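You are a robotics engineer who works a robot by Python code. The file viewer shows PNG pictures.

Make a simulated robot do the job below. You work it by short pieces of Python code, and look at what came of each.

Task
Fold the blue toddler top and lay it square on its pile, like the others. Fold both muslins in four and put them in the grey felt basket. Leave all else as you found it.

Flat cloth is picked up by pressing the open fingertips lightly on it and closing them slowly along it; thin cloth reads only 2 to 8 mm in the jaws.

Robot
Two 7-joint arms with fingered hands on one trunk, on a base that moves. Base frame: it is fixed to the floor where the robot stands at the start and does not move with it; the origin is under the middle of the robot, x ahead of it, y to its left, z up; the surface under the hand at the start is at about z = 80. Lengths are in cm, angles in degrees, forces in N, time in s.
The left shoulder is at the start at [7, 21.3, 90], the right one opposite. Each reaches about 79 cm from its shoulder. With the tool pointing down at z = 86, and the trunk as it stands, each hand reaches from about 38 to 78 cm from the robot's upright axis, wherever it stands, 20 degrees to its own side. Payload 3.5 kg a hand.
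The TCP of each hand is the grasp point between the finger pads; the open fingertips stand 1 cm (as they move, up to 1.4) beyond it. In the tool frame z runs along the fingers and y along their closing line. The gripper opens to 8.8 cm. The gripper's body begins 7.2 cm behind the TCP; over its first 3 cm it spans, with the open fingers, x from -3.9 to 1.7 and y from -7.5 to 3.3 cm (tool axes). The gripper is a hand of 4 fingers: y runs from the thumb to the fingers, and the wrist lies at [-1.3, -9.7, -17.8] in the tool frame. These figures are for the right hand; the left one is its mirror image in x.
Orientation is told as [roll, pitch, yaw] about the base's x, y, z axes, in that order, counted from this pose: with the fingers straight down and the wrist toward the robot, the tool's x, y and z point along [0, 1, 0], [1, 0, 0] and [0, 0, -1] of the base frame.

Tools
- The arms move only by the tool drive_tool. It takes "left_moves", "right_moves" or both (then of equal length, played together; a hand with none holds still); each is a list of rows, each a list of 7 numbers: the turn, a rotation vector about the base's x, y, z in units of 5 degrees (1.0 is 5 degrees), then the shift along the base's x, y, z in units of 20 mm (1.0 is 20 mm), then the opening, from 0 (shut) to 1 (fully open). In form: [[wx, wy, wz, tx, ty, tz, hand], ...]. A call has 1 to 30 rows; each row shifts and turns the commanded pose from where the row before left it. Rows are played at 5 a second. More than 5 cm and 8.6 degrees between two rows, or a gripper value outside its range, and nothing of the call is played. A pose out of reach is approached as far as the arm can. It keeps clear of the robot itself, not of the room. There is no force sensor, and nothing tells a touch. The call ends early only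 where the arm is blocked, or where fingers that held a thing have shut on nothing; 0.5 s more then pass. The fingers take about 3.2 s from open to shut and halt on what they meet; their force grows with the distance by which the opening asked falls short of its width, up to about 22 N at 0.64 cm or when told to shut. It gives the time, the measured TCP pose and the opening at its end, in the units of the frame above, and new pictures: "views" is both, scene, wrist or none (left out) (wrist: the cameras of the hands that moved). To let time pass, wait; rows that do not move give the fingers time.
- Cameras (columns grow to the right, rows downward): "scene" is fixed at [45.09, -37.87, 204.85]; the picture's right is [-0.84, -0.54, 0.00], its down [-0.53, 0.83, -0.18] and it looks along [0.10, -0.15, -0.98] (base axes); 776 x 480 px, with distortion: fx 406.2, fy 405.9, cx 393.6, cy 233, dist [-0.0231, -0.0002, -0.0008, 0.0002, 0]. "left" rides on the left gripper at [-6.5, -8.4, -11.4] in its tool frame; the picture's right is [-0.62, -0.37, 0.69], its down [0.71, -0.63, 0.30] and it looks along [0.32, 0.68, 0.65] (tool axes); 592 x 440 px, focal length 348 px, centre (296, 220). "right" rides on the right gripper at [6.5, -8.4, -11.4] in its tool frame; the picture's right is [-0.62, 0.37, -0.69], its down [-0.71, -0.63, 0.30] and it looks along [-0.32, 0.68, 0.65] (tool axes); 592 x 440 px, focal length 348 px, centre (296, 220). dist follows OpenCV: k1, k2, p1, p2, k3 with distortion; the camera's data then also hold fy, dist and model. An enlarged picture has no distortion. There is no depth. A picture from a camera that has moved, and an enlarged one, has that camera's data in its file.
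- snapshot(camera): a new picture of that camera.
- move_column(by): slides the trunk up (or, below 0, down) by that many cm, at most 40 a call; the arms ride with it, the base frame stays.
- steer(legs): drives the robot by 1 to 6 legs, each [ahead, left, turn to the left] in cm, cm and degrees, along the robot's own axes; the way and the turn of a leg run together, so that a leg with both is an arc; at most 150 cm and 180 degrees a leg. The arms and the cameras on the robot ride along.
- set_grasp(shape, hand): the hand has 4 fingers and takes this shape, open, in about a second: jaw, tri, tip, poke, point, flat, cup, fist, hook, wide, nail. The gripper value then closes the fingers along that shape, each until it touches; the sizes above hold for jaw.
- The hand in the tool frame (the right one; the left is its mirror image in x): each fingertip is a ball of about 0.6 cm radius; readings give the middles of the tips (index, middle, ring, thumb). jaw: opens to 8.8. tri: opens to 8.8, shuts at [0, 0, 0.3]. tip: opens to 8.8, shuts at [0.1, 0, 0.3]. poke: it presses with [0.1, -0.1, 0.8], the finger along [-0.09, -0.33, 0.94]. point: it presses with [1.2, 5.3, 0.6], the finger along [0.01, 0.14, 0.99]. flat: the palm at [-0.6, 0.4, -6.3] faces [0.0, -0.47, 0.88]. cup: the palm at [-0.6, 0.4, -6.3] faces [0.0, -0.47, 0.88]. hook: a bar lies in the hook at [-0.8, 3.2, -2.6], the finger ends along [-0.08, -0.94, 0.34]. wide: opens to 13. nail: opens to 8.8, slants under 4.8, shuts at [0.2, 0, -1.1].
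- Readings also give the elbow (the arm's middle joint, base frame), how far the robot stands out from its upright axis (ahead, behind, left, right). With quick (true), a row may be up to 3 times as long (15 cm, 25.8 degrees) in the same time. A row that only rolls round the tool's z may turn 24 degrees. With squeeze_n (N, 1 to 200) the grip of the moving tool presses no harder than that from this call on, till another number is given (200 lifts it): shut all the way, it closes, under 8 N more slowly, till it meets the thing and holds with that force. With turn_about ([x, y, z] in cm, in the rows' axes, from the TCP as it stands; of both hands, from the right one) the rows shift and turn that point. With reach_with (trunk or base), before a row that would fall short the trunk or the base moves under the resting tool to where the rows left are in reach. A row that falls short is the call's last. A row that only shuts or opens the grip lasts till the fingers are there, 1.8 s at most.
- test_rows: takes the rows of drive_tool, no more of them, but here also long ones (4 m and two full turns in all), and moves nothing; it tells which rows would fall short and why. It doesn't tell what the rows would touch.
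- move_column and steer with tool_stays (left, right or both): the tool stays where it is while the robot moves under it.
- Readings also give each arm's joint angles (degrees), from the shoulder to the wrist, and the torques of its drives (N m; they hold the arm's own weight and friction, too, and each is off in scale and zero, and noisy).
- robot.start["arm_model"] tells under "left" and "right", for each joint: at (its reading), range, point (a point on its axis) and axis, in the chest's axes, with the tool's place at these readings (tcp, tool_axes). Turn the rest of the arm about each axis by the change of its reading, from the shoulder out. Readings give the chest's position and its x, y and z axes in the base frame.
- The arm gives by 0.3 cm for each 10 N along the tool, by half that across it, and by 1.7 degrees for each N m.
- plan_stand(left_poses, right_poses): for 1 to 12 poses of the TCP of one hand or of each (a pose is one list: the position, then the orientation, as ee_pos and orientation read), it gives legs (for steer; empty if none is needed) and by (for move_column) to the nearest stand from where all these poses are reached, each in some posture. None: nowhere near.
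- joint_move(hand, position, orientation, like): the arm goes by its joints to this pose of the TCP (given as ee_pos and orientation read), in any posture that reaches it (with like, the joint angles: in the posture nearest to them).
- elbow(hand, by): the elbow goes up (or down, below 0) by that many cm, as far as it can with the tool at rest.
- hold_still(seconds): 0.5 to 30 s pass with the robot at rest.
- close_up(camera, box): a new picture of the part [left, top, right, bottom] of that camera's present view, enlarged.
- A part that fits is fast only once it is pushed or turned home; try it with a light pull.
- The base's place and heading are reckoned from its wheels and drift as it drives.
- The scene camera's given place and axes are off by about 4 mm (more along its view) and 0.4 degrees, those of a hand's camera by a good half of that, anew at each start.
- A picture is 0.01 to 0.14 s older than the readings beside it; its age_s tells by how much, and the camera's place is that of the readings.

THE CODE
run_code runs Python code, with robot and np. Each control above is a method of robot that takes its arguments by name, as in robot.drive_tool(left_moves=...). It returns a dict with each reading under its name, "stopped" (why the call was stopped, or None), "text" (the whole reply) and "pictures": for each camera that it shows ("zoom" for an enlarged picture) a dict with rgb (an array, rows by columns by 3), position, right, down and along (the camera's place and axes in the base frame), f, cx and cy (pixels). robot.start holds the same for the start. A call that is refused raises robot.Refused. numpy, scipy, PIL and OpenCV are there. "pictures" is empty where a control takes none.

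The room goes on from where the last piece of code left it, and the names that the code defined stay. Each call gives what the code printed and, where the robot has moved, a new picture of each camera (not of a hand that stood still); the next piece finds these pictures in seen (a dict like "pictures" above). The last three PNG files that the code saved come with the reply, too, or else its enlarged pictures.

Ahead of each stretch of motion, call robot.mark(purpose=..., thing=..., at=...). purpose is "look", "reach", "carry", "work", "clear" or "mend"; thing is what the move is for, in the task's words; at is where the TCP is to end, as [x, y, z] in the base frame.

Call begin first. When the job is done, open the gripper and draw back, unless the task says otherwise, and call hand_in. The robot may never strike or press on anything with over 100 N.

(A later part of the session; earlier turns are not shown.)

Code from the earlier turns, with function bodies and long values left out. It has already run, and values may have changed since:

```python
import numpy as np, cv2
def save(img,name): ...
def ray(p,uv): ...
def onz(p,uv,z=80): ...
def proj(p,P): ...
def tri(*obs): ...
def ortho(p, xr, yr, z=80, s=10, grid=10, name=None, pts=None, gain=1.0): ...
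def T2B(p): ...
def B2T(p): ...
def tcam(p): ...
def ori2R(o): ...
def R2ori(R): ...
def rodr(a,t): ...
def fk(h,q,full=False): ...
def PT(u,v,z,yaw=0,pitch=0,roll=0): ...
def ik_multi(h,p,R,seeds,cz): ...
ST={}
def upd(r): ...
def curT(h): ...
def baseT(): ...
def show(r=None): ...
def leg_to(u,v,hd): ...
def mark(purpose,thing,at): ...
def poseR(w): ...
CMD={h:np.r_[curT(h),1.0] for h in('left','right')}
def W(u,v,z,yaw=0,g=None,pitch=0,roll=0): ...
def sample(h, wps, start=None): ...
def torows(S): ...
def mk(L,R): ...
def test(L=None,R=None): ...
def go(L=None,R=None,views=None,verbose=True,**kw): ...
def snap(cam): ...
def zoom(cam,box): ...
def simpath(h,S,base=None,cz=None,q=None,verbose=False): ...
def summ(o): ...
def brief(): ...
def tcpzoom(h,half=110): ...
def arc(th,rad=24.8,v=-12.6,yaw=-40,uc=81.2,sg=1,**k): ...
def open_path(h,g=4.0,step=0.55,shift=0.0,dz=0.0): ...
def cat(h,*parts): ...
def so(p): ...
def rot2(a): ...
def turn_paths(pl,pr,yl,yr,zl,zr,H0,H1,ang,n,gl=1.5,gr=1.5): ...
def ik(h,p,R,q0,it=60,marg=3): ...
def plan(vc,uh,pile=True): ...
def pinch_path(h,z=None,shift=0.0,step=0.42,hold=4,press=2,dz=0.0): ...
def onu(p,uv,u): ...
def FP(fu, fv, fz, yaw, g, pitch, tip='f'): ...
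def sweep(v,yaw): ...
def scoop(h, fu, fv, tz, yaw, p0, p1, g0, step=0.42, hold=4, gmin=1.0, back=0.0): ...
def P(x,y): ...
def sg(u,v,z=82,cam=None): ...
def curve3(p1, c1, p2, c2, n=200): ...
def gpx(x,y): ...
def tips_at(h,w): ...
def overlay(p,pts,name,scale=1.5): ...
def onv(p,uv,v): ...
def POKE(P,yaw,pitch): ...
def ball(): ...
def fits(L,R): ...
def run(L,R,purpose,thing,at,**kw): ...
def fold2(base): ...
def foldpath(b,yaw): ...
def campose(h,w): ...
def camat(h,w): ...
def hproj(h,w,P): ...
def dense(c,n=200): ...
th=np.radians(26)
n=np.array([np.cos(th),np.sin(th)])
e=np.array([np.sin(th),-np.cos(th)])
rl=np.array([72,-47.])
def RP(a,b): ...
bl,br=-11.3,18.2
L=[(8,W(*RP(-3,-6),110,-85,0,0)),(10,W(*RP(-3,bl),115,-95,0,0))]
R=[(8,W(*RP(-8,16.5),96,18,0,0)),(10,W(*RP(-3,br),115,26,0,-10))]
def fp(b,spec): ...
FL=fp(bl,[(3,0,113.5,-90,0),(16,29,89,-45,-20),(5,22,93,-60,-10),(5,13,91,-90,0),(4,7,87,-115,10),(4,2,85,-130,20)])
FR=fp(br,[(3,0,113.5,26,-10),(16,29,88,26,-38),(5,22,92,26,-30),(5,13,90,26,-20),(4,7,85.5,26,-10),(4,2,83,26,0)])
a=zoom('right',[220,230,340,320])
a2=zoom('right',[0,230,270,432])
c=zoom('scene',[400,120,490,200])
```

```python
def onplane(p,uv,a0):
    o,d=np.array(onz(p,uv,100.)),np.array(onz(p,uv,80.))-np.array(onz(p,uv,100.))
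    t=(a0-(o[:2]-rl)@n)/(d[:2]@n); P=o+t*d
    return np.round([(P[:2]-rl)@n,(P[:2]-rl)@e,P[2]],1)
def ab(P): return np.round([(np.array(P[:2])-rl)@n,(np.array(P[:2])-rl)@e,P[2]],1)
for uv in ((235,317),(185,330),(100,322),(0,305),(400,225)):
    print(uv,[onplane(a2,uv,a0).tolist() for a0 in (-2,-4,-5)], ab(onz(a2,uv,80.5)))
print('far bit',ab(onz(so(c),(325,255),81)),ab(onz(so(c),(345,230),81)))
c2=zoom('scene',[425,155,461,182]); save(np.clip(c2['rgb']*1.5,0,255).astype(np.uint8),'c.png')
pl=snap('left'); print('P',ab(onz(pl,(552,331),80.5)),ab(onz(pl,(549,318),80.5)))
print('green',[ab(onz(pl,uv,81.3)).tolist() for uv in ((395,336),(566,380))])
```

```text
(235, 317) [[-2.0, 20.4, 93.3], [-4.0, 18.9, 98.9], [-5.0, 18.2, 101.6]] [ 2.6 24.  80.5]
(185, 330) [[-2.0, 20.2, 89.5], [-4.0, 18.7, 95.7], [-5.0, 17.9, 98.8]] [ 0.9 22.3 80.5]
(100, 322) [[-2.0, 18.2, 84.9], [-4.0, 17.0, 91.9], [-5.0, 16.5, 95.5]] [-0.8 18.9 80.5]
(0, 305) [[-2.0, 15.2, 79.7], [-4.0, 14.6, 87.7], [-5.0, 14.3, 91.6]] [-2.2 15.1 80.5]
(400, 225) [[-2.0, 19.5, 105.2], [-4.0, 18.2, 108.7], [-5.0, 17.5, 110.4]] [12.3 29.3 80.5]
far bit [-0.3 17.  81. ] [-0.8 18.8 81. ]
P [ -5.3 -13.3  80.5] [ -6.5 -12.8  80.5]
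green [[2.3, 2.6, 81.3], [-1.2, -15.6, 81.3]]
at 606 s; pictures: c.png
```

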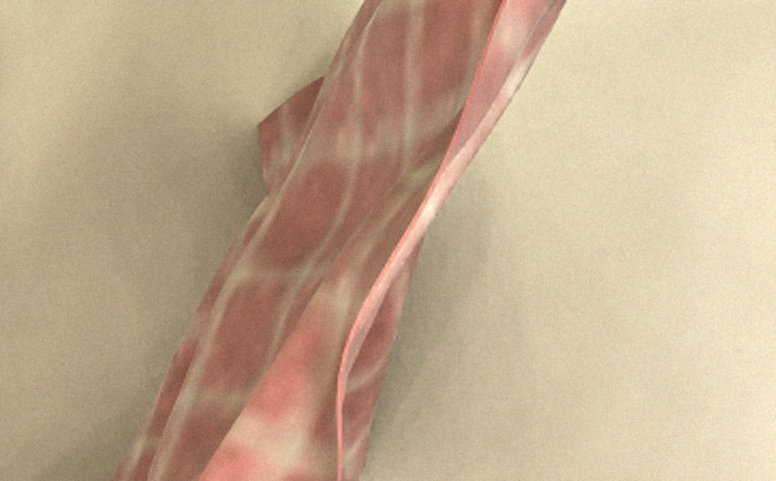

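```python
L=[(7,W(*RP(-2,-13.6),116.3,-95,0,0))]
R=[(7,W(*RP(-2,16),119.5,26,0,-10))]
r=run(L,R,'work','red muslin',[*RP(-2,16),119.5])
c=zoom('scene',[385,140,485,215]); save(np.clip(c['rgb']*1.3,0,255).astype(np.uint8),'c.png')
```

```text
left_moves 7 max step cm 0.6 deg 0.0
right_moves 7 max step cm 1.1 deg 0.0
every row is in reach
left fingertips at the last pose, as now bent (base frame): [[51.6, -52.0, 116.1], [52.8, -52.6, 116.1], [54.3, -52.7, 116.3], [52.4, -51.4, 116.4]]
right fingertips at the last pose, as now bent (base frame): [[57.5, -80.5, 119.2], [57.6, -81.8, 119.1], [57.7, -83.1, 119.5], [57.1, -81.2, 119.2]]
t 608.2 base [ 23.7 -45.1  12.2] chest z 113.82
  left [ 64.24 -35.64 116.36 -95.    -0.1   -0.1 ] gap 0.57 q [139.7, 23.8, 67.2, 90.8, 34.4, -62.7, -92.3] tau [12.2, 0.49, 4.04, -5.84, -0.44, 0.12, 0.07] elb [ 43.  -9. 134.]
     tips [[-0.49, 0.72, 0.27], [0.94, 0.78, 0.34], [2.26, 0.41, 0.14], [0.2, -0.18, -0.02]]
  right [ 77.15 -62.4  119.59  25.6   -9.9    0.2 ] gap 0.0 q [160.5, 58.6, 58.5, 106.4, 69.2, -15.8, -52.3] tau [9.44, -5.36, 4.49, -3.23, -0.92, 0.43, -0.02] elb [ 47. -86. 130.]
     tips [[0.3, 0.0, 0.27], [-1.0, -0.29, 0.33], [-2.3, -0.12, -0.03], [-0.23, -0.47, 0.23]]
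  err left [-0.    0.02  0.06  0.   -0.1  -0.1 ]
  err right [-0.06 -0.14  0.09 -0.4   0.1   0.2 ]
at 609 s; pictures: scene, right, left, c.png
```

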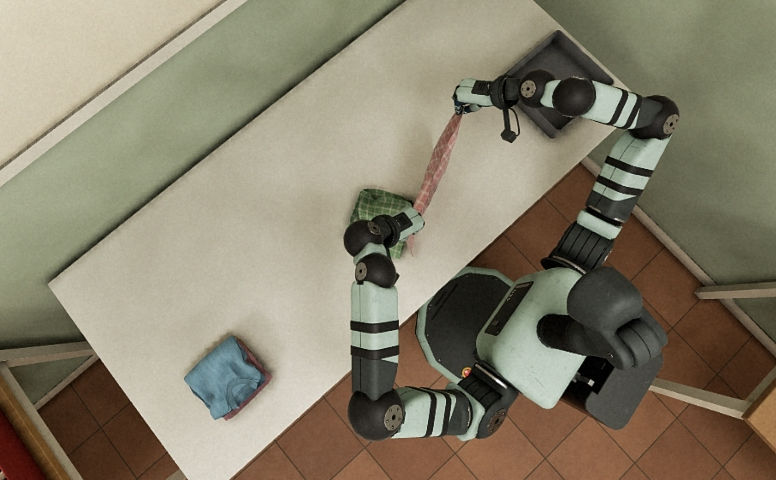

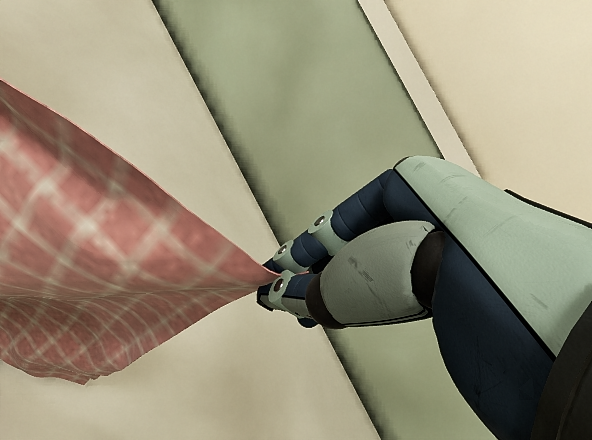

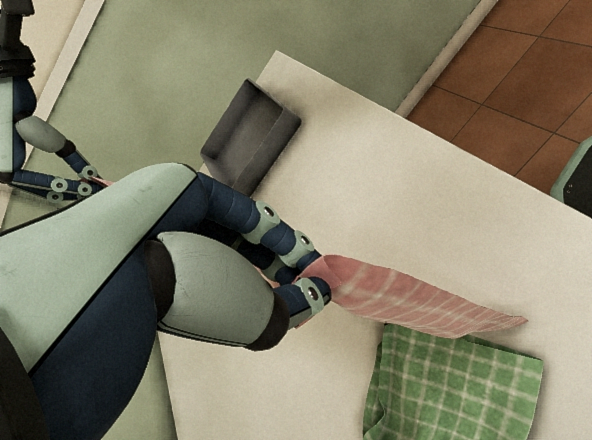

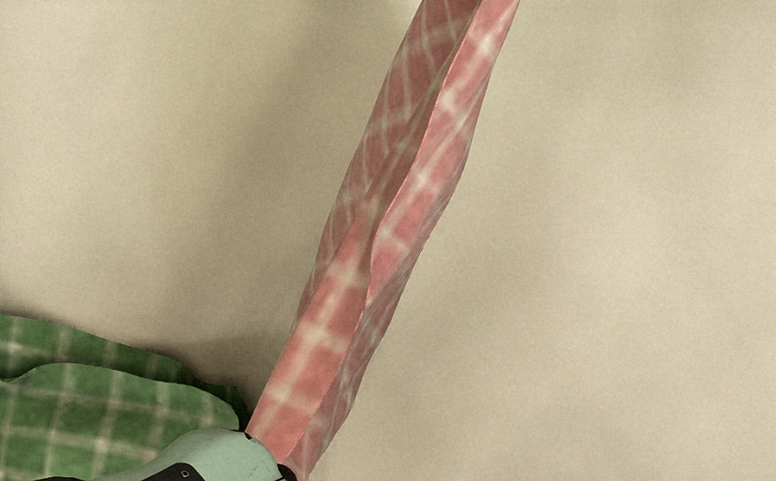

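```python
a2=zoom('right',[0,300,160,420]); save(np.clip(a2['rgb']*1.5,0,255).astype(np.uint8),'a2.png')
b=zoom('left',[360,260,560,410]); save(np.clip(b['rgb']*1.3,0,255).astype(np.uint8),'b.png')
pl=snap('left'); print('P',ab(onz(pl,(528,320),80.5)),ab(onz(pl,(528,320),82)))
print('green',[ab(onz(pl,uv,81.3)).tolist() for uv in ((386,323),(543,360))])
```

```text
P [ -4.6 -13.1  80.5] [ -4.5 -13.4  82. ]
green [[2.4, 2.9, 81.3], [-1.1, -15.5, 81.3]]
at 610 s; pictures: a2.png, b.png
```

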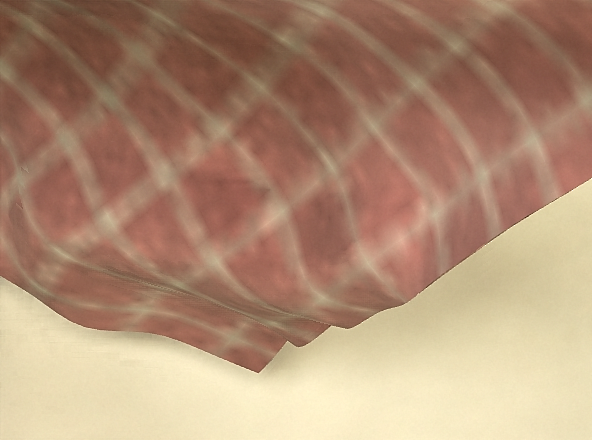

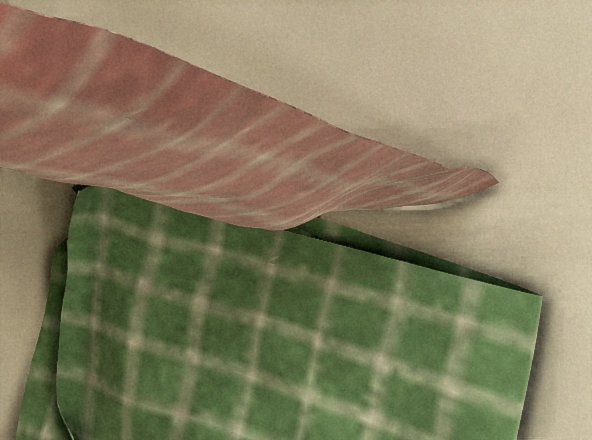

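```python
th=np.radians(31); n=np.array([np.cos(th),np.sin(th)]); e=np.array([np.sin(th),-np.cos(th)])
bl,br=-11.5,18.3
FL=[(4,W(*RP(3,-12.5),116.5,-90,0,0)),(4,W(*RP(11,bl),112.5,-78,0,-5)),(5,W(*RP(21,bl),102.5,-60,0,-12)),(7,W(*RP(31,bl),90,-45,0,-20))]
FR=[(4,W(*RP(1,17.3),116.8,28,0,-10)),(4,W(*RP(8.5,br),110.5,31,0,-15)),(5,W(*RP(19.5,br),100,31,0,-25)),(7,W(*RP(30,br),89,31,0,-36))]
r=run(FL,FR,'work','red muslin',[*RP(30,br),89])
c=zoom('scene',[310,110,490,270]); save(np.clip(c['rgb']*1.2,0,255).astype(np.uint8),'c.png')
```

```text
left_moves 20 max step cm 3.0 deg 4.2
right_moves 20 max step cm 3.2 deg 2.2
every row is in reach
left fingertips at the last pose, as now bent (base frame): [[83.5, -46.2, 90.0], [84.7, -45.6, 90.1], [85.7, -44.5, 90.1], [83.5, -45.0, 90.0]]
right fingertips at the last pose, as now bent (base frame): [[90.5, -74.0, 88.8], [90.7, -75.3, 88.6], [90.8, -76.6, 88.9], [90.2, -74.7, 88.5]]
t 614.3 base [ 23.7 -45.1  12.2] chest z 113.78
  left [ 92.83 -21.02  89.99 -45.1  -20.     0.3 ] gap 0.4 q [87.1, 12.8, 63.5, 27.7, 8.6, -43.3, -89.7] tau [19.2, 0.47, 2.72, -3.83, -0.79, 0.3, 0.1] elb [ 54. -12. 111.]
     tips [[-0.49, 0.72, 0.27], [0.91, 0.72, 0.4], [2.29, 0.29, 0.07], [-0.02, -0.27, 0.1]]
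  right [107.31 -47.16  88.96  30.8  -36.     0.2 ] gap 0.0 q [76.0, 11.3, 63.1, 11.9, -10.0, -16.0, -68.1] tau [23.56, 1.09, 1.63, -2.65, -1.31, 0.41, -0.01] elb [ 64. -61. 105.]
     tips [[0.3, 0.0, 0.27], [-1.0, -0.29, 0.33], [-2.3, -0.12, -0.03], [-0.23, -0.47, 0.23]]
  err left [ 0.18  0.16 -0.01 -0.1  -0.    0.3 ]
  err right [ 0.17  0.07 -0.04 -0.2   0.    0.2 ]
at 615 s; pictures: scene, right, left, c.png
```

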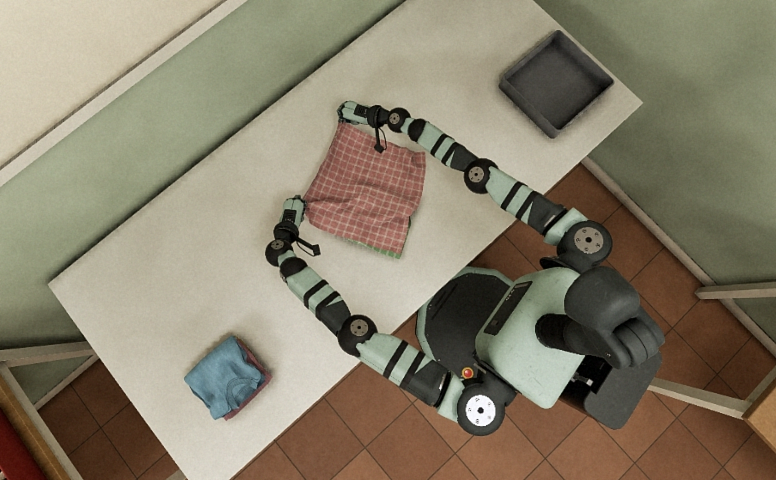

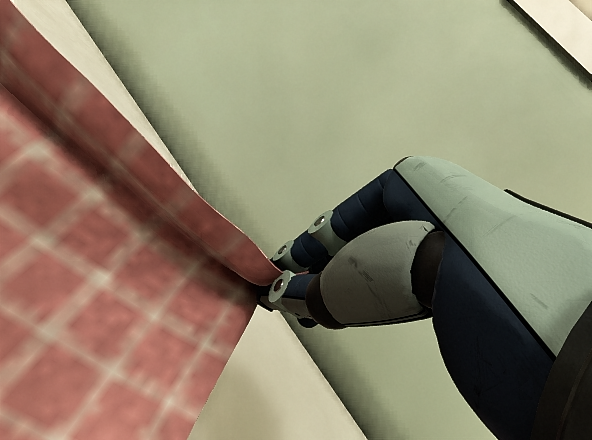

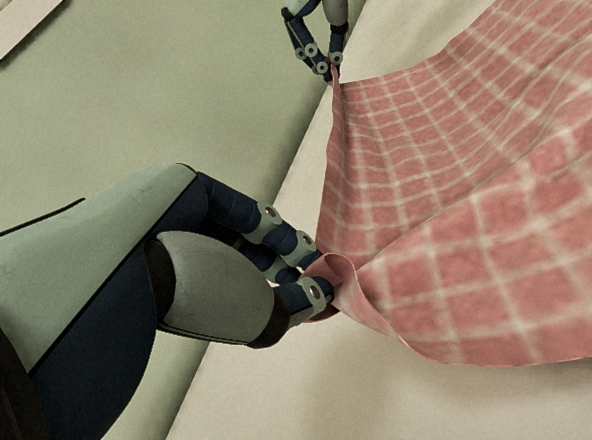

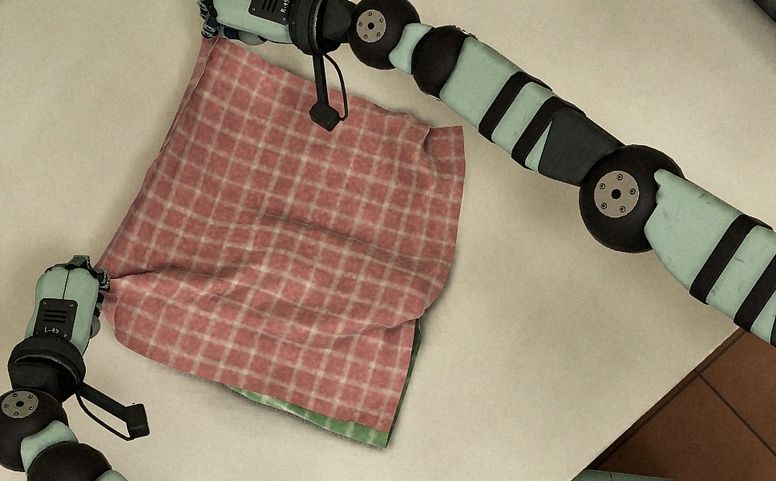

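```python
def orthoab(p,ar,br_,z=81,s=16,grid=2,name='o.png',gain=1.2):
    import cv2
    A=np.arange(ar[1],ar[0],-1/s); B=np.arange(br_[0],br_[1],1/s)
    BB,AA=np.meshgrid(B,A)
    P=np.stack([rl[0]+AA*n[0]+BB*e[0],rl[1]+AA*n[1]+BB*e[1],np.full_like(AA,z)],-1).reshape(-1,3)
    uv=np.array(proj(p,P)).reshape(-1,2) if np.array(proj(p,P)).shape[-1]==2 else np.array(proj(p,P)).T
    im=cv2.remap(np.ascontiguousarray(p['rgb']),uv[:,0].reshape(AA.shape).astype(np.float32),uv[:,1].reshape(AA.shape).astype(np.float32),cv2.INTER_LINEAR)
    im=np.clip(im*gain,0,255).astype(np.uint8); ov=im.copy()
    for a_ in range(int(np.ceil(ar[0]/grid))*grid,int(ar[1])+1,grid):
        y=int((ar[1]-a_)*s); cv2.line(ov,(0,y),(im.shape[1],y),(255,255,0),1); cv2.putText(im,str(a_),(2,y-2),0,0.4,(255,255,255),1); cv2.putText(ov,str(a_),(2,y-2),0,0.4,(255,255,255),1)
    for b_ in range(int(np.ceil(br_[0]/grid))*grid,int(br_[1])+1,grid):
        x=int((b_-br_[0])*s); cv2.line(ov,(x,0),(x,im.shape[0]),(255,255,0),1); cv2.putText(im,str(b_),(x+2,12),0,0.4,(255,255,255),1); cv2.putText(ov,str(b_),(x+2,12),0,0.4,(255,255,255),1)
    save((0.7*im+0.3*ov).astype(np.uint8),name)
orthoab(so(c),(-8,38),(-22,28),z=81)
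print(ab(onz(so(c),(462,127),80.4)),ab(onz(so(c),(390,432),82)),ab(onz(so(c),(385,447),81.3)),ab(onz(so(c),(422,316),81.5)))
b=zoom('left',[260,220,420,340]); save(np.clip(b['rgb']*1.3,0,255).astype(np.uint8),'b.png')
```

```text
[ 2.3 19.6 80.4] [ -0.1 -14.7  82. ] [ -0.  -16.2  81.3] [ 0.3 -2.  81.5]
at 615 s; pictures: o.png, b.png
```

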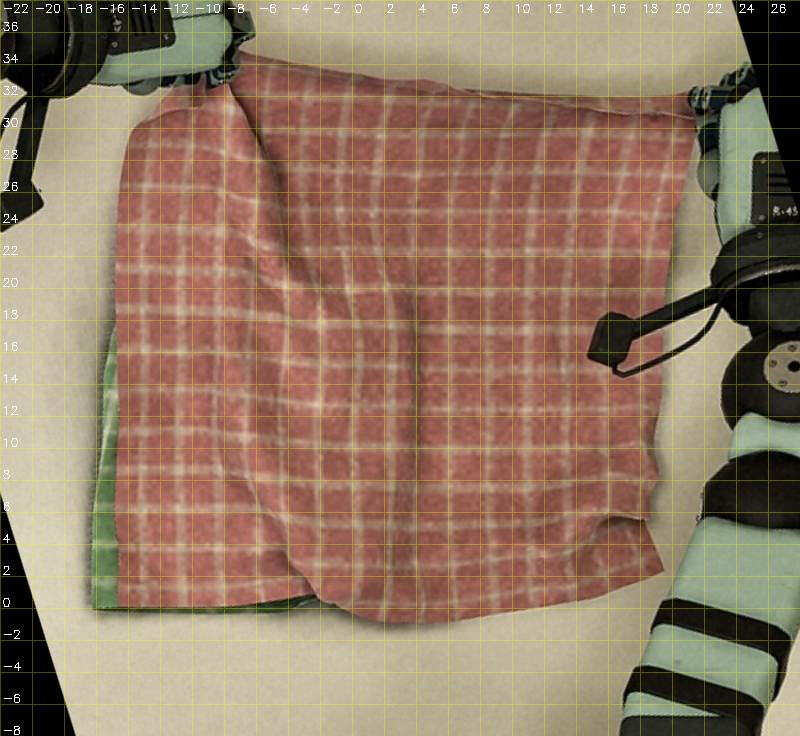

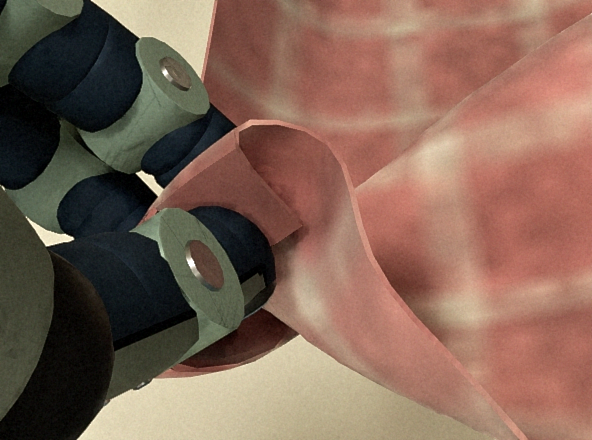

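```python
FL=[(5,W(*RP(23,-11.6),94,-68,0,-8)),(6,W(*RP(13.5,-11.6),92,-102,0,6)),(4,W(*RP(7.5,-11.7),88,-126,0,15)),(4,W(*RP(3,-11.7),85.3,-143,0,20))]
FR=[(5,W(*RP(23,18.2),92.5,31,0,-30)),(6,W(*RP(13.5,18.2),90.5,31,0,-22)),(4,W(*RP(8,18.1),86.3,31,0,-15)),(4,W(*RP(4,18.0),83.5,31,0,-10))]
r=run(FL,FR,'work','red muslin',[*RP(4,18),83.5])
c=zoom('scene',[330,130,470,270]); save(np.clip(c['rgb']*1.2,0,255).astype(np.uint8),'c.png')
orthoab(so(c),(-8,28),(-22,28),z=81)
```

```text
left_moves 19 max step cm 2.3 deg 6.9
right_moves 19 max step cm 2.0 deg 1.9
every row is in reach
left fingertips at the last pose, as now bent (base frame): [[55.8, -52.2, 84.8], [56.3, -53.6, 84.8], [57.1, -54.7, 85.2], [56.8, -52.4, 85.4]]
right fingertips at the last pose, as now bent (base frame): [[65.2, -80.7, 83.2], [65.4, -82.0, 83.1], [65.7, -83.2, 83.5], [64.9, -81.4, 83.1]]
t 618.8 base [ 23.7 -45.1  12.2] chest z 113.77
  left [  68.53  -35.36   85.41 -143.1    19.7     0.1 ] gap 0.35 q [121.0, -11.7, 28.4, 84.9, 7.3, -47.9, -133.7] tau [13.94, 3.68, 1.95, -4.71, 0.0, 0.15, 0.13] elb [ 53. -24. 126.]
     tips [[-0.64, 0.71, 0.34], [0.91, 0.72, 0.4], [2.29, 0.29, 0.07], [0.06, -0.24, 0.0]]
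  right [ 84.61 -60.46  83.55  30.8   -9.9    0.  ] gap 0.0 q [112.9, 55.1, 32.8, 102.2, 6.9, 13.4, -69.7] tau [15.58, -1.98, 4.63, -1.17, -0.87, 0.13, 0.04] elb [ 57. -83. 119.]
     tips [[0.3, 0.0, 0.27], [-0.96, -0.12, 0.31], [-2.3, -0.12, -0.03], [-0.23, -0.47, 0.23]]
  err left [-0.01  0.06  0.11 -0.1  -0.3   0.1 ]
  err right [-0.09 -0.1   0.05 -0.2   0.1   0.  ]
at 619 s; pictures: scene, right, left, c.png, o.png
```

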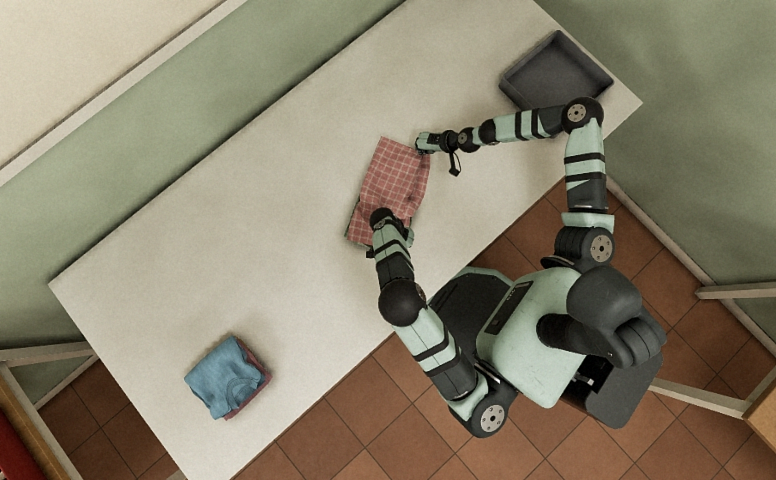

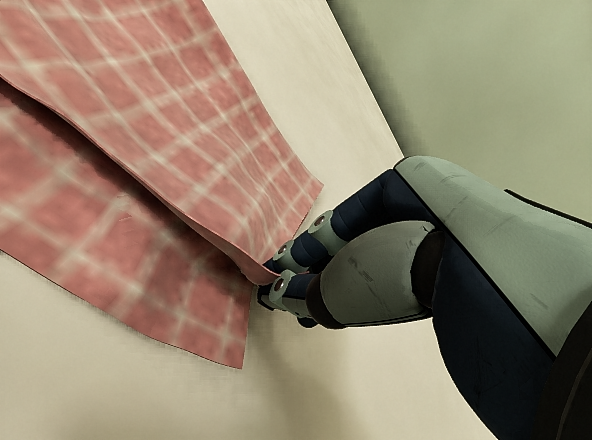

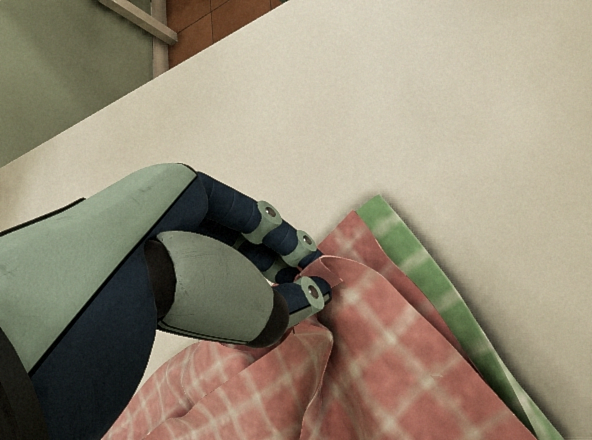

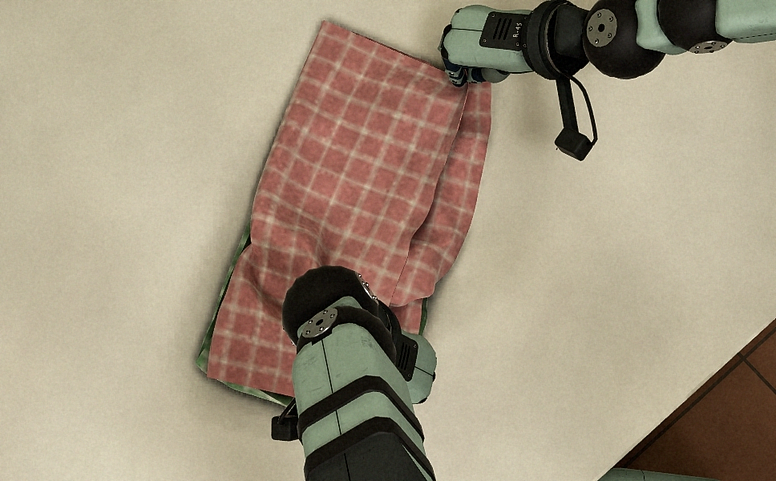

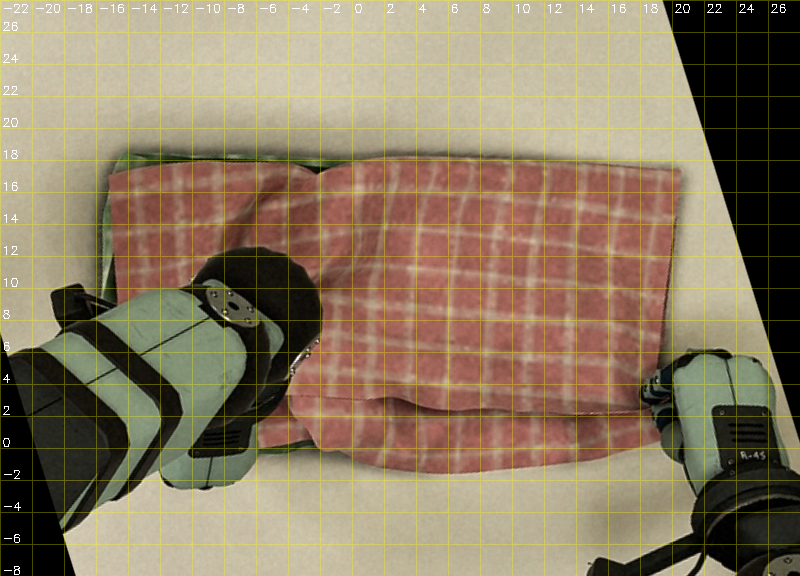

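```python
FL=[(5,W(*RP(0.9,-12.1),84.4,-146,0,20))]
FR=[(5,W(*RP(1.4,18.3),82.5,31,0,-14))]
r=run(FL,FR,'work','red muslin',[*RP(1.4,18.3),82.5])
c=zoom('scene',[330,130,470,270]); orthoab(so(c),(-8,28),(-22,28),z=81)
b=zoom('left',[220,160,480,355]); save(np.clip(b['rgb']*1.3,0,255).astype(np.uint8),'b.png')
a=zoom('right',[140,190,380,370]); save(np.clip(a['rgb']*1.3,0,255).astype(np.uint8),'a.png')
```

```text
left_moves 5 max step cm 0.7 deg 0.9
right_moves 5 max step cm 0.8 deg 1.2
every row is in reach
left fingertips at the last pose, as now bent (base frame): [[53.6, -52.3, 84.0], [54.1, -53.7, 84.0], [54.8, -54.9, 84.3], [54.5, -52.7, 84.5]]
right fingertips at the last pose, as now bent (base frame): [[62.8, -81.6, 82.2], [63.1, -82.9, 82.1], [63.2, -84.2, 82.5], [62.5, -82.3, 82.1]]
t 620.5 base [ 23.7 -45.1  12.2] chest z 113.77
  left [  66.5   -36.17   84.48 -146.3    19.9    -0.3 ] gap 0.35 q [122.0, -13.1, 28.7, 89.2, 6.7, -44.7, -134.5] tau [14.17, 4.07, 1.6, -4.95, -0.06, -0.01, 0.05] elb [ 53. -25. 127.]
     tips [[-0.64, 0.71, 0.34], [0.93, 0.8, 0.33], [2.29, 0.29, 0.07], [0.06, -0.24, 0.0]]
  right [ 82.49 -62.09  82.58  30.8  -14.     0.  ] gap 0.0 q [112.0, 61.8, 29.8, 107.1, -1.1, 16.7, -77.6] tau [13.83, -2.23, 4.79, -0.12, -1.17, 0.18, -0.04] elb [ 55. -86. 117.]
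     tips [[0.3, 0.0, 0.27], [-0.96, -0.12, 0.31], [-2.3, -0.12, -0.03], [-0.23, -0.47, 0.23]]
  err left [-0.04 -0.01  0.08 -0.3  -0.1  -0.3 ]
  err right [-0.14 -0.13  0.08 -0.2   0.    0.  ]
at 621 s; pictures: scene, right, left, o.png, b.png, a.png
```

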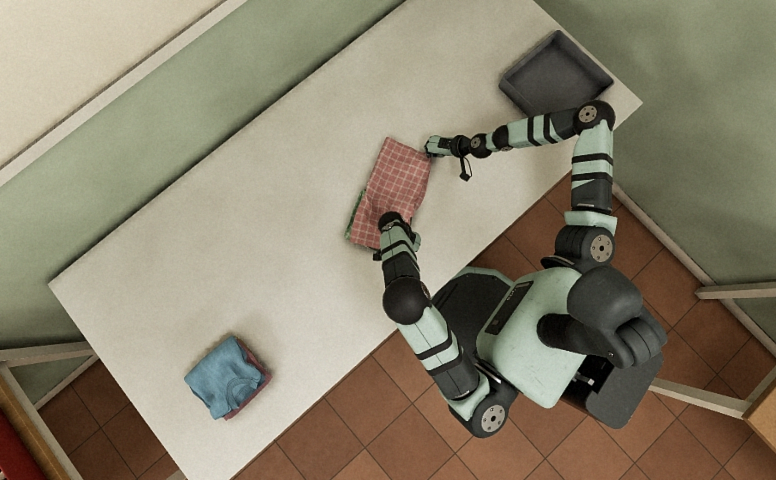

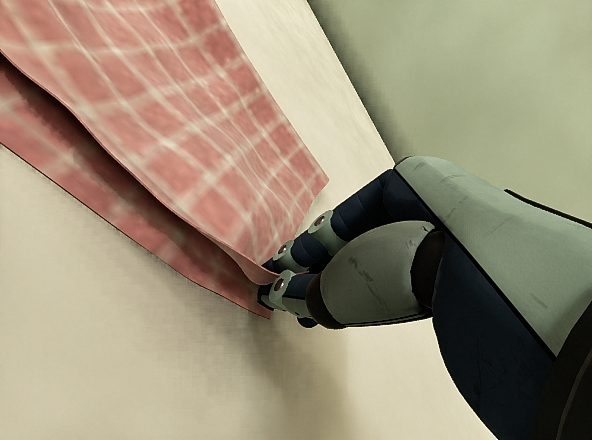

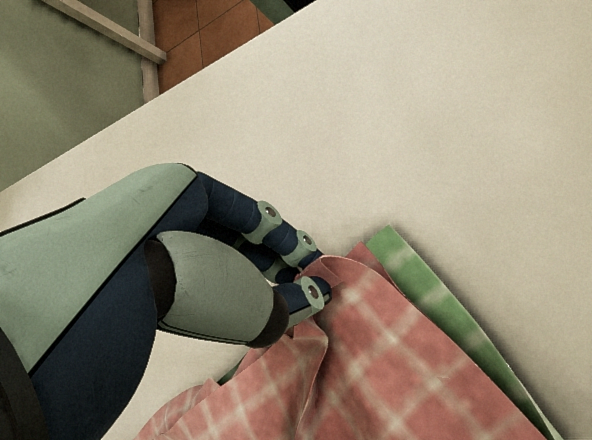

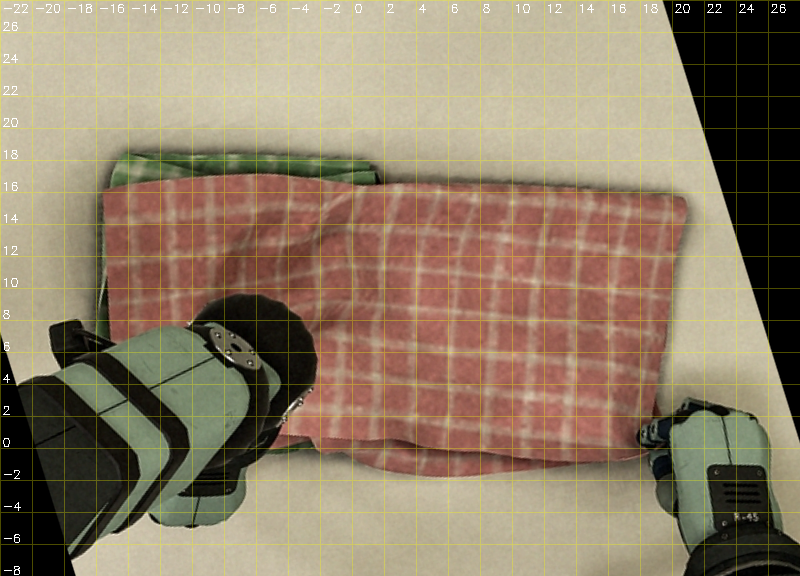

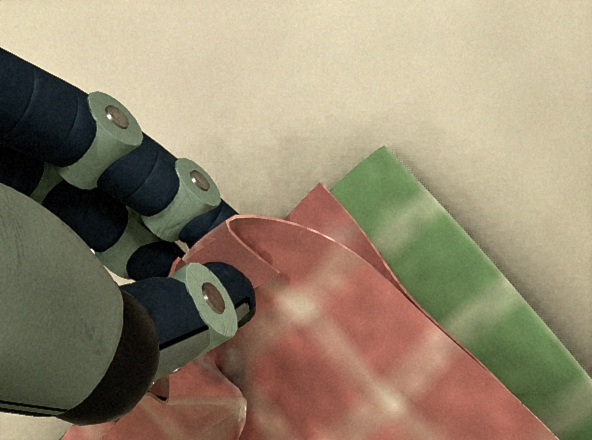

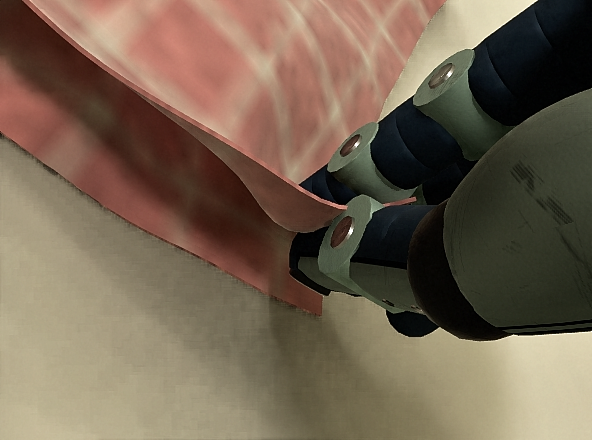

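```python
def f2path(a_,yaw,zend,roll=0):
    pts=[(19,81.0),(17.5,86),(10,92),(0,93.5),(-8,90),(-12.5,zend)]
    return [W(*RP(a_,b_),z_,yaw,0,0,roll) for b_,z_ in pts]
res=[]
import itertools
for base in [(23.7,-45,12),(30,-50,12),(30,-58,20),(30,-62,25),(30,-66,31),(28,-55,10)]:
  for cz in (108,114):
    for role in ('Rfar','Lfar'):
        out=[]
        for h in ('left','right'):
            far=(h=='right')==(role=='Rfar')
            yaw=(121 if h=='right' else -59)
            if far: yaw+= -12 if h=='right' else 12
            P_=f2path(13.3 if far else 2.5,yaw,85)
            S=sample(h,[(2,w) for w in P_[1:]],start=P_[0])
            out.append(summ(simpath(h,S,base=np.array(base,float),cz=cz)))
        if all('bad []' in o for o in out): print(base,cz,role,out)
```

```text
(30, -50, 12) 108 Rfar ['maxerr 0.0 bad [] qmin [ 99. -21.  56.  53.  25. -18. -80.] qmax [122.  43.  68. 126.  34.  -1. -63.]', 'maxerr 0.0 bad [] qmin [  98.   -2.   31.   42.   -3.  -70. -105.] qmax [121.  21.  46.  75.   7. -37. -83.]']
(30, -50, 12) 114 Rfar ['maxerr 0.0 bad [] qmin [ 84. -22.  69.  42.  36. -11. -92.] qmax [ 99.  47.  84. 122.  50.   8. -76.]', 'maxerr 0.0 bad [] qmin [  87.   -4.   30.   30.   -7.  -72. -105.] qmax [116.  19.  41.  74.   1. -34. -84.]']
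(30, -58, 20) 108 Rfar ['maxerr 0.0 bad [] qmin [100. -19.  51.  55.  23. -23. -91.] qmax [122.  41.  65. 115.  30. -14. -70.]', 'maxerr 0.0 bad [] qmin [ 102.   -4.   31.   52.   -1.  -61. -102.] qmax [120.  24.  47.  70.   9. -38. -79.]']
(30, -58, 20) 114 Rfar ['maxerr 0.0 bad [] qmin [ 90. -21.  48.  48.  20. -21. -97.] qmax [115.  39.  63. 112.  27.  -9. -74.]', 'maxerr 0.0 bad [] qmin [  93.   -6.   30.   44.   -6.  -60. -101.] qmax [114.  23.  43.  71.   5. -35. -80.]']
(30, -62, 25) 108 Rfar ['maxerr 0.0 bad [] qmin [ 99. -21.  50.  52.  21. -28. -96.] qmax [121.  37.  64. 108.  28. -22. -75.]', 'maxerr 0.0 bad [] qmin [ 104.   -4.   31.   57.    1.  -57. -100.] qmax [120.  27.  46.  70.  11. -38. -77.]']
(30, -62, 25) 114 Rfar ['maxerr 0.2 bad [] qmin [  85.  -22.   66.   41.   34.  -21. -109.] qmax [101.  42.  79. 103.  45. -14. -91.]', 'maxerr 0.0 bad [] qmin [  95.   -6.   30.   49.   -5.  -55. -100.] qmax [114.  26.  43.  70.   6. -36. -79.]']
(28, -55, 10) 108 Lfar ['maxerr 0.1 bad [] qmin [ 90. -22.  16.  20.  -5. -40. -69.] qmax [134.  28.  34. 101.   4. -17. -45.]', 'maxerr 0.0 bad [] qmin [ 109.   -3.   27.   67.   -1.  -64. -116.] qmax [126.  22.  49.  87.   7. -36. -89.]']
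at 621 s; pictures: none, as the robot has not moved
```

```python
Lr=cat('left',lambda: open_path('left',g=4.2,step=0.6,shift=-0.7,dz=0.6))
Rr=cat('right',lambda: open_path('right',g=4.2,step=0.6,shift=0.8,dz=0.5))
print(np.round([ab(Lr[0]),ab(Lr[-1]),ab(Rr[0]),ab(Rr[-1])],1),len(Lr),len(Rr))
```

```text
[[  0.9 -12.1  84.4]
 [  2.4 -12.2  85. ]
 [  1.4  18.3  82.5]
 [  3.1  18.3  83. ]] 8 8
at 621 s; pictures: none, as the robot has not moved
```

```python
Lr=cat('left',lambda: open_path('left',g=4.2,step=0.6,shift=0.7,dz=0.9),[(4,W(*RP(-1,-11.5),89.5,-140,4.2,16)),(6,W(*RP(-3,-6),93,-105,4.5,5))])
Rr=cat('right',lambda: open_path('right',g=4.2,step=0.6,shift=-0.8,dz=0.5),[(4,W(*RP(0.5,20),88,36,4.2,-10)),(6,W(*RP(3,21),93,68,4.5,0))])
r=run(Lr,Rr,'clear','red muslin',[*RP(3,21),93])
c=zoom('scene',[330,130,470,270]); orthoab(so(c),(-8,28),(-22,28),z=81)
```

```text
left_moves 17 max step cm 1.6 deg 8.5
right_moves 17 max step cm 1.8 deg 7.8
every row is in reach
left fingertips at the last pose, as now bent (base frame): [[51.3, -59.9, 92.7], [52.6, -60.7, 92.7], [54.0, -61.0, 93.0], [52.4, -59.5, 93.1]]
right fingertips at the last pose, as now bent (base frame): [[64.8, -83.9, 92.7], [65.8, -84.8, 92.6], [66.8, -85.7, 93.0], [65.0, -84.7, 92.7]]
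t 624.5 base [ 23.7 -45.1  12.2] chest z 113.77
  left [  66.32  -43.42   93.04 -105.2     4.8    -0.1 ] gap 4.4 q [121.3, 2.5, 49.4, 91.9, 12.2, -40.1, -96.3] tau [13.64, 2.9, 3.79, -4.68, -0.56, 0.16, 0.06] elb [ 52. -18. 128.]
     tips [[-0.5, 2.8, 0.22], [0.85, 2.84, 0.31], [2.35, 2.87, 0.07], [-0.03, -2.97, 0.33]]
  right [ 85.3  -63.54  93.02  68.1   -0.     0.2 ] gap 4.42 q [126.6, 48.1, 28.2, 81.9, 17.6, -38.2, -93.6] tau [16.12, -3.84, 4.73, -3.08, -0.81, 0.04, 0.07] elb [ 57. -81. 124.]
     tips [[0.53, 2.81, 0.31], [-0.97, 2.78, 0.33], [-2.36, 2.95, -0.06], [0.0, -2.91, 0.17]]
  err left [-0.02 -0.01  0.04 -0.2  -0.2  -0.1 ]
  err right [-0.09 -0.09  0.02  0.1  -0.    0.2 ]
at 625 s; pictures: scene, right, left, o.png
```

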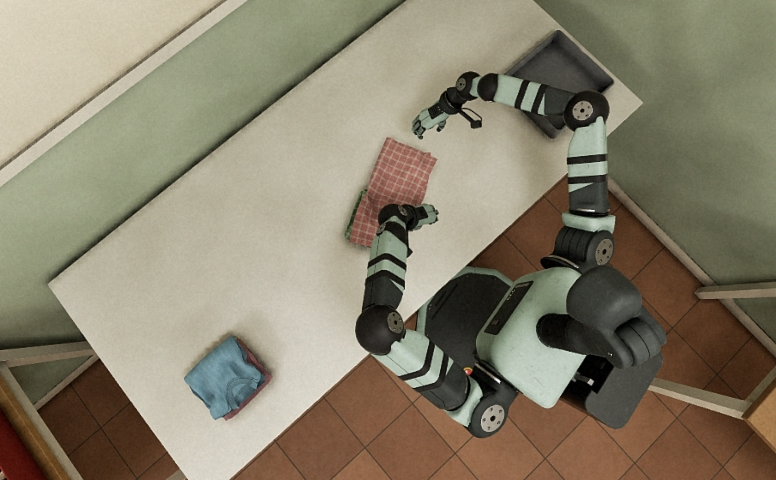

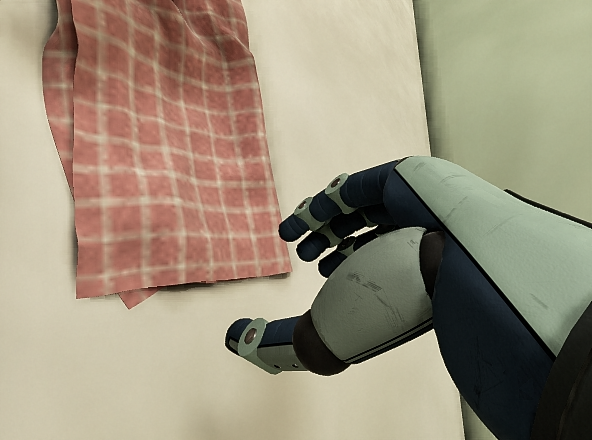

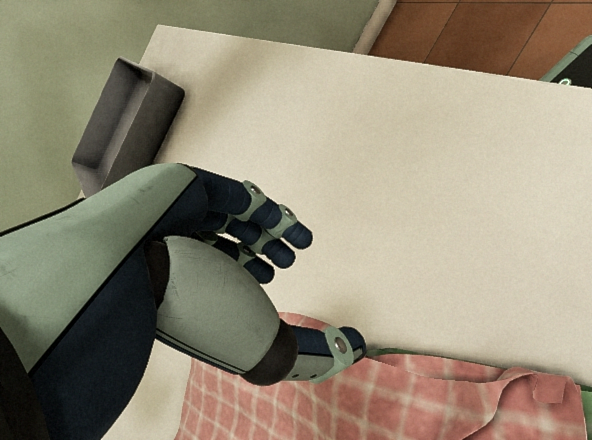

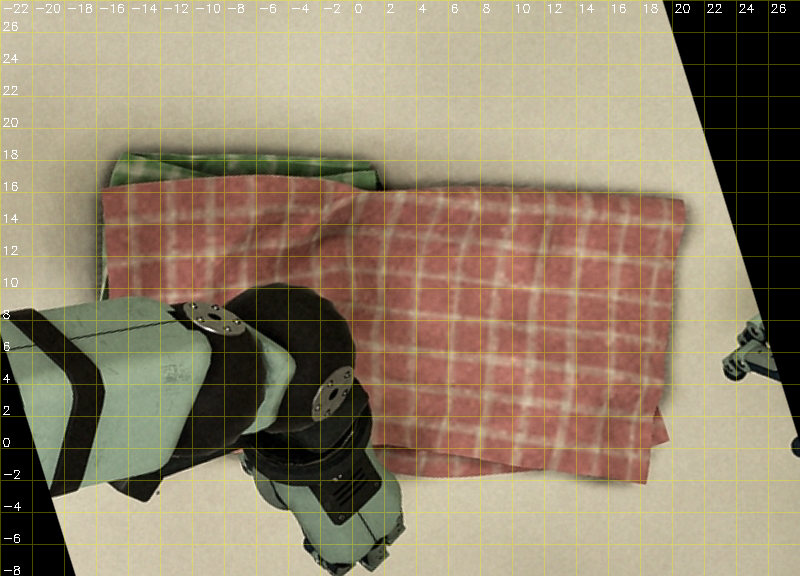

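```python
b=zoom('left',[432,320,592,440]); save(np.clip(b['rgb']*1.4,0,255).astype(np.uint8),'b.png')
pl=snap('left'); orthoab(pl,(-4,8),(-19,-1),z=82,s=40,grid=1,name='o.png',gain=1.3)
```

```text
at 625 s; pictures: b.png, o.png
```

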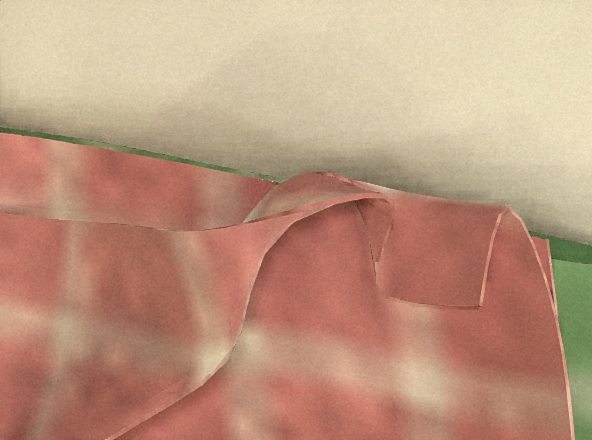

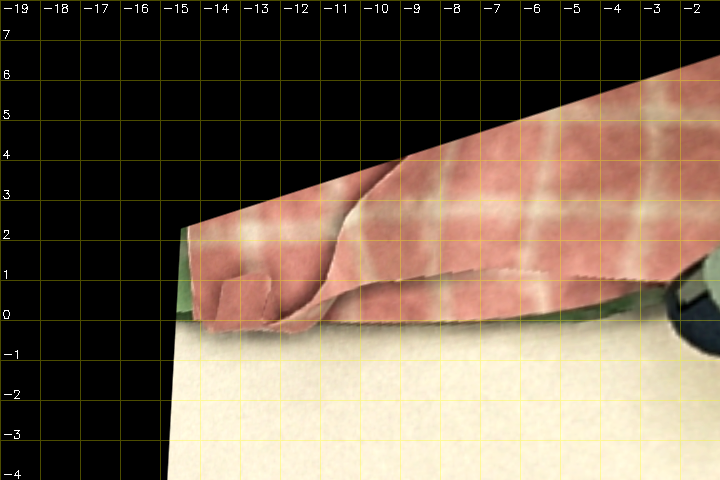

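```python
lg=leg_to(30,-61,20); print(lg)
mark('reach','red muslin',[*RP(2.5,19),90])
r=upd(robot.steer(legs=[lg])); print(ST['stopped'])
r=upd(robot.move_column(by=-4)); print(ST['stopped'])
for h in CMD: CMD[h][:6]=curT(h)
print(baseT(),ab(curT('left')),curT('left'),ab(curT('right')),curT('right'),ST['chest position'])
```

```text
[1.6, -17.1, 7.8]
None
None
[ 30.32453924 -60.56623498  20.3       ] [-3.3  5.4 89.1] [ 71.93034677 -53.28955445  89.12       -97.3          4.7         -0.1       ] [ 6.3 31.3 89.1] [ 93.52423623 -70.5379149   89.07        76.          -0.1          0.1       ] [13.14, -66.49, 109.89]
at 628 s; pictures: scene, right, left
```

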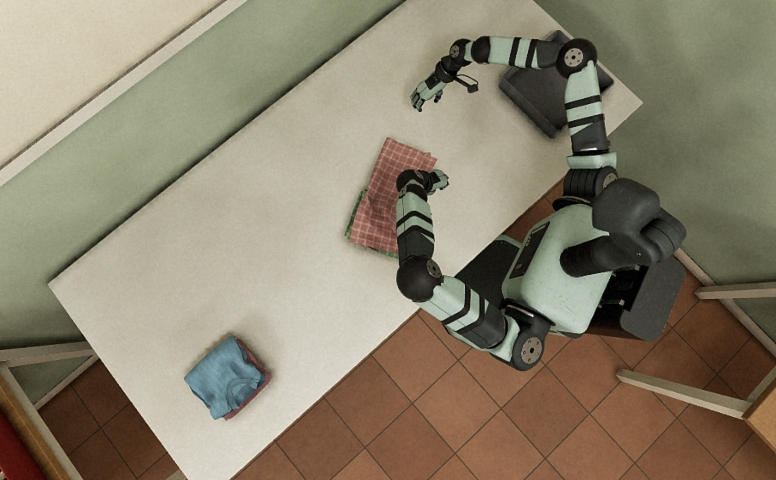

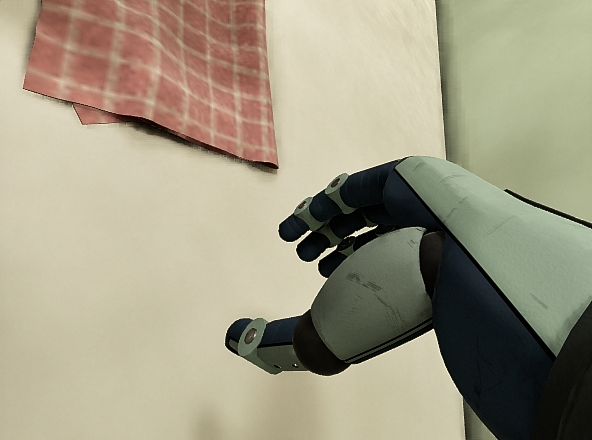

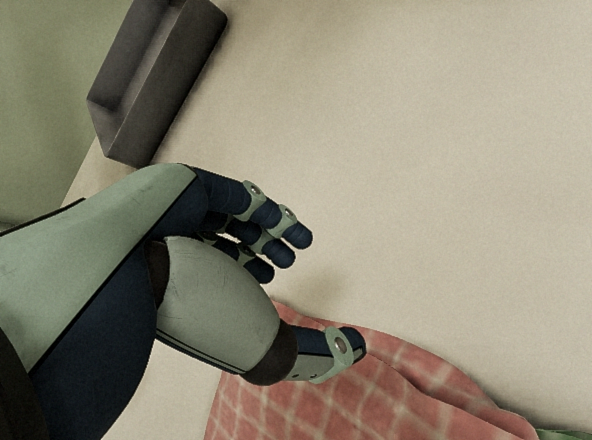

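```python
pr=snap('right')
a=zoom('right',[0,20,300,245]); save(np.clip(a['rgb']*1.3,0,255).astype(np.uint8),'a.png')
for nm,uv in (("Q'",(22,89)),('Q',(83,125)),('crease',(278,168))): print(nm,ab(onz(pr,uv,80.5)))
orthoab(pr,(-6,20),(8,28),z=80.5,s=28,grid=1,name='o.png')
c=zoom('scene',[330,130,470,270]); orthoab(so(c),(-8,28),(-22,28),z=81,name='o2.png')
```

```text
Q' [-1.6 18.7 80.5]
Q [ 1.3 20.1 80.5]
crease [16.6 20.  80.5]
at 628 s; pictures: a.png, o.png, o2.png
```

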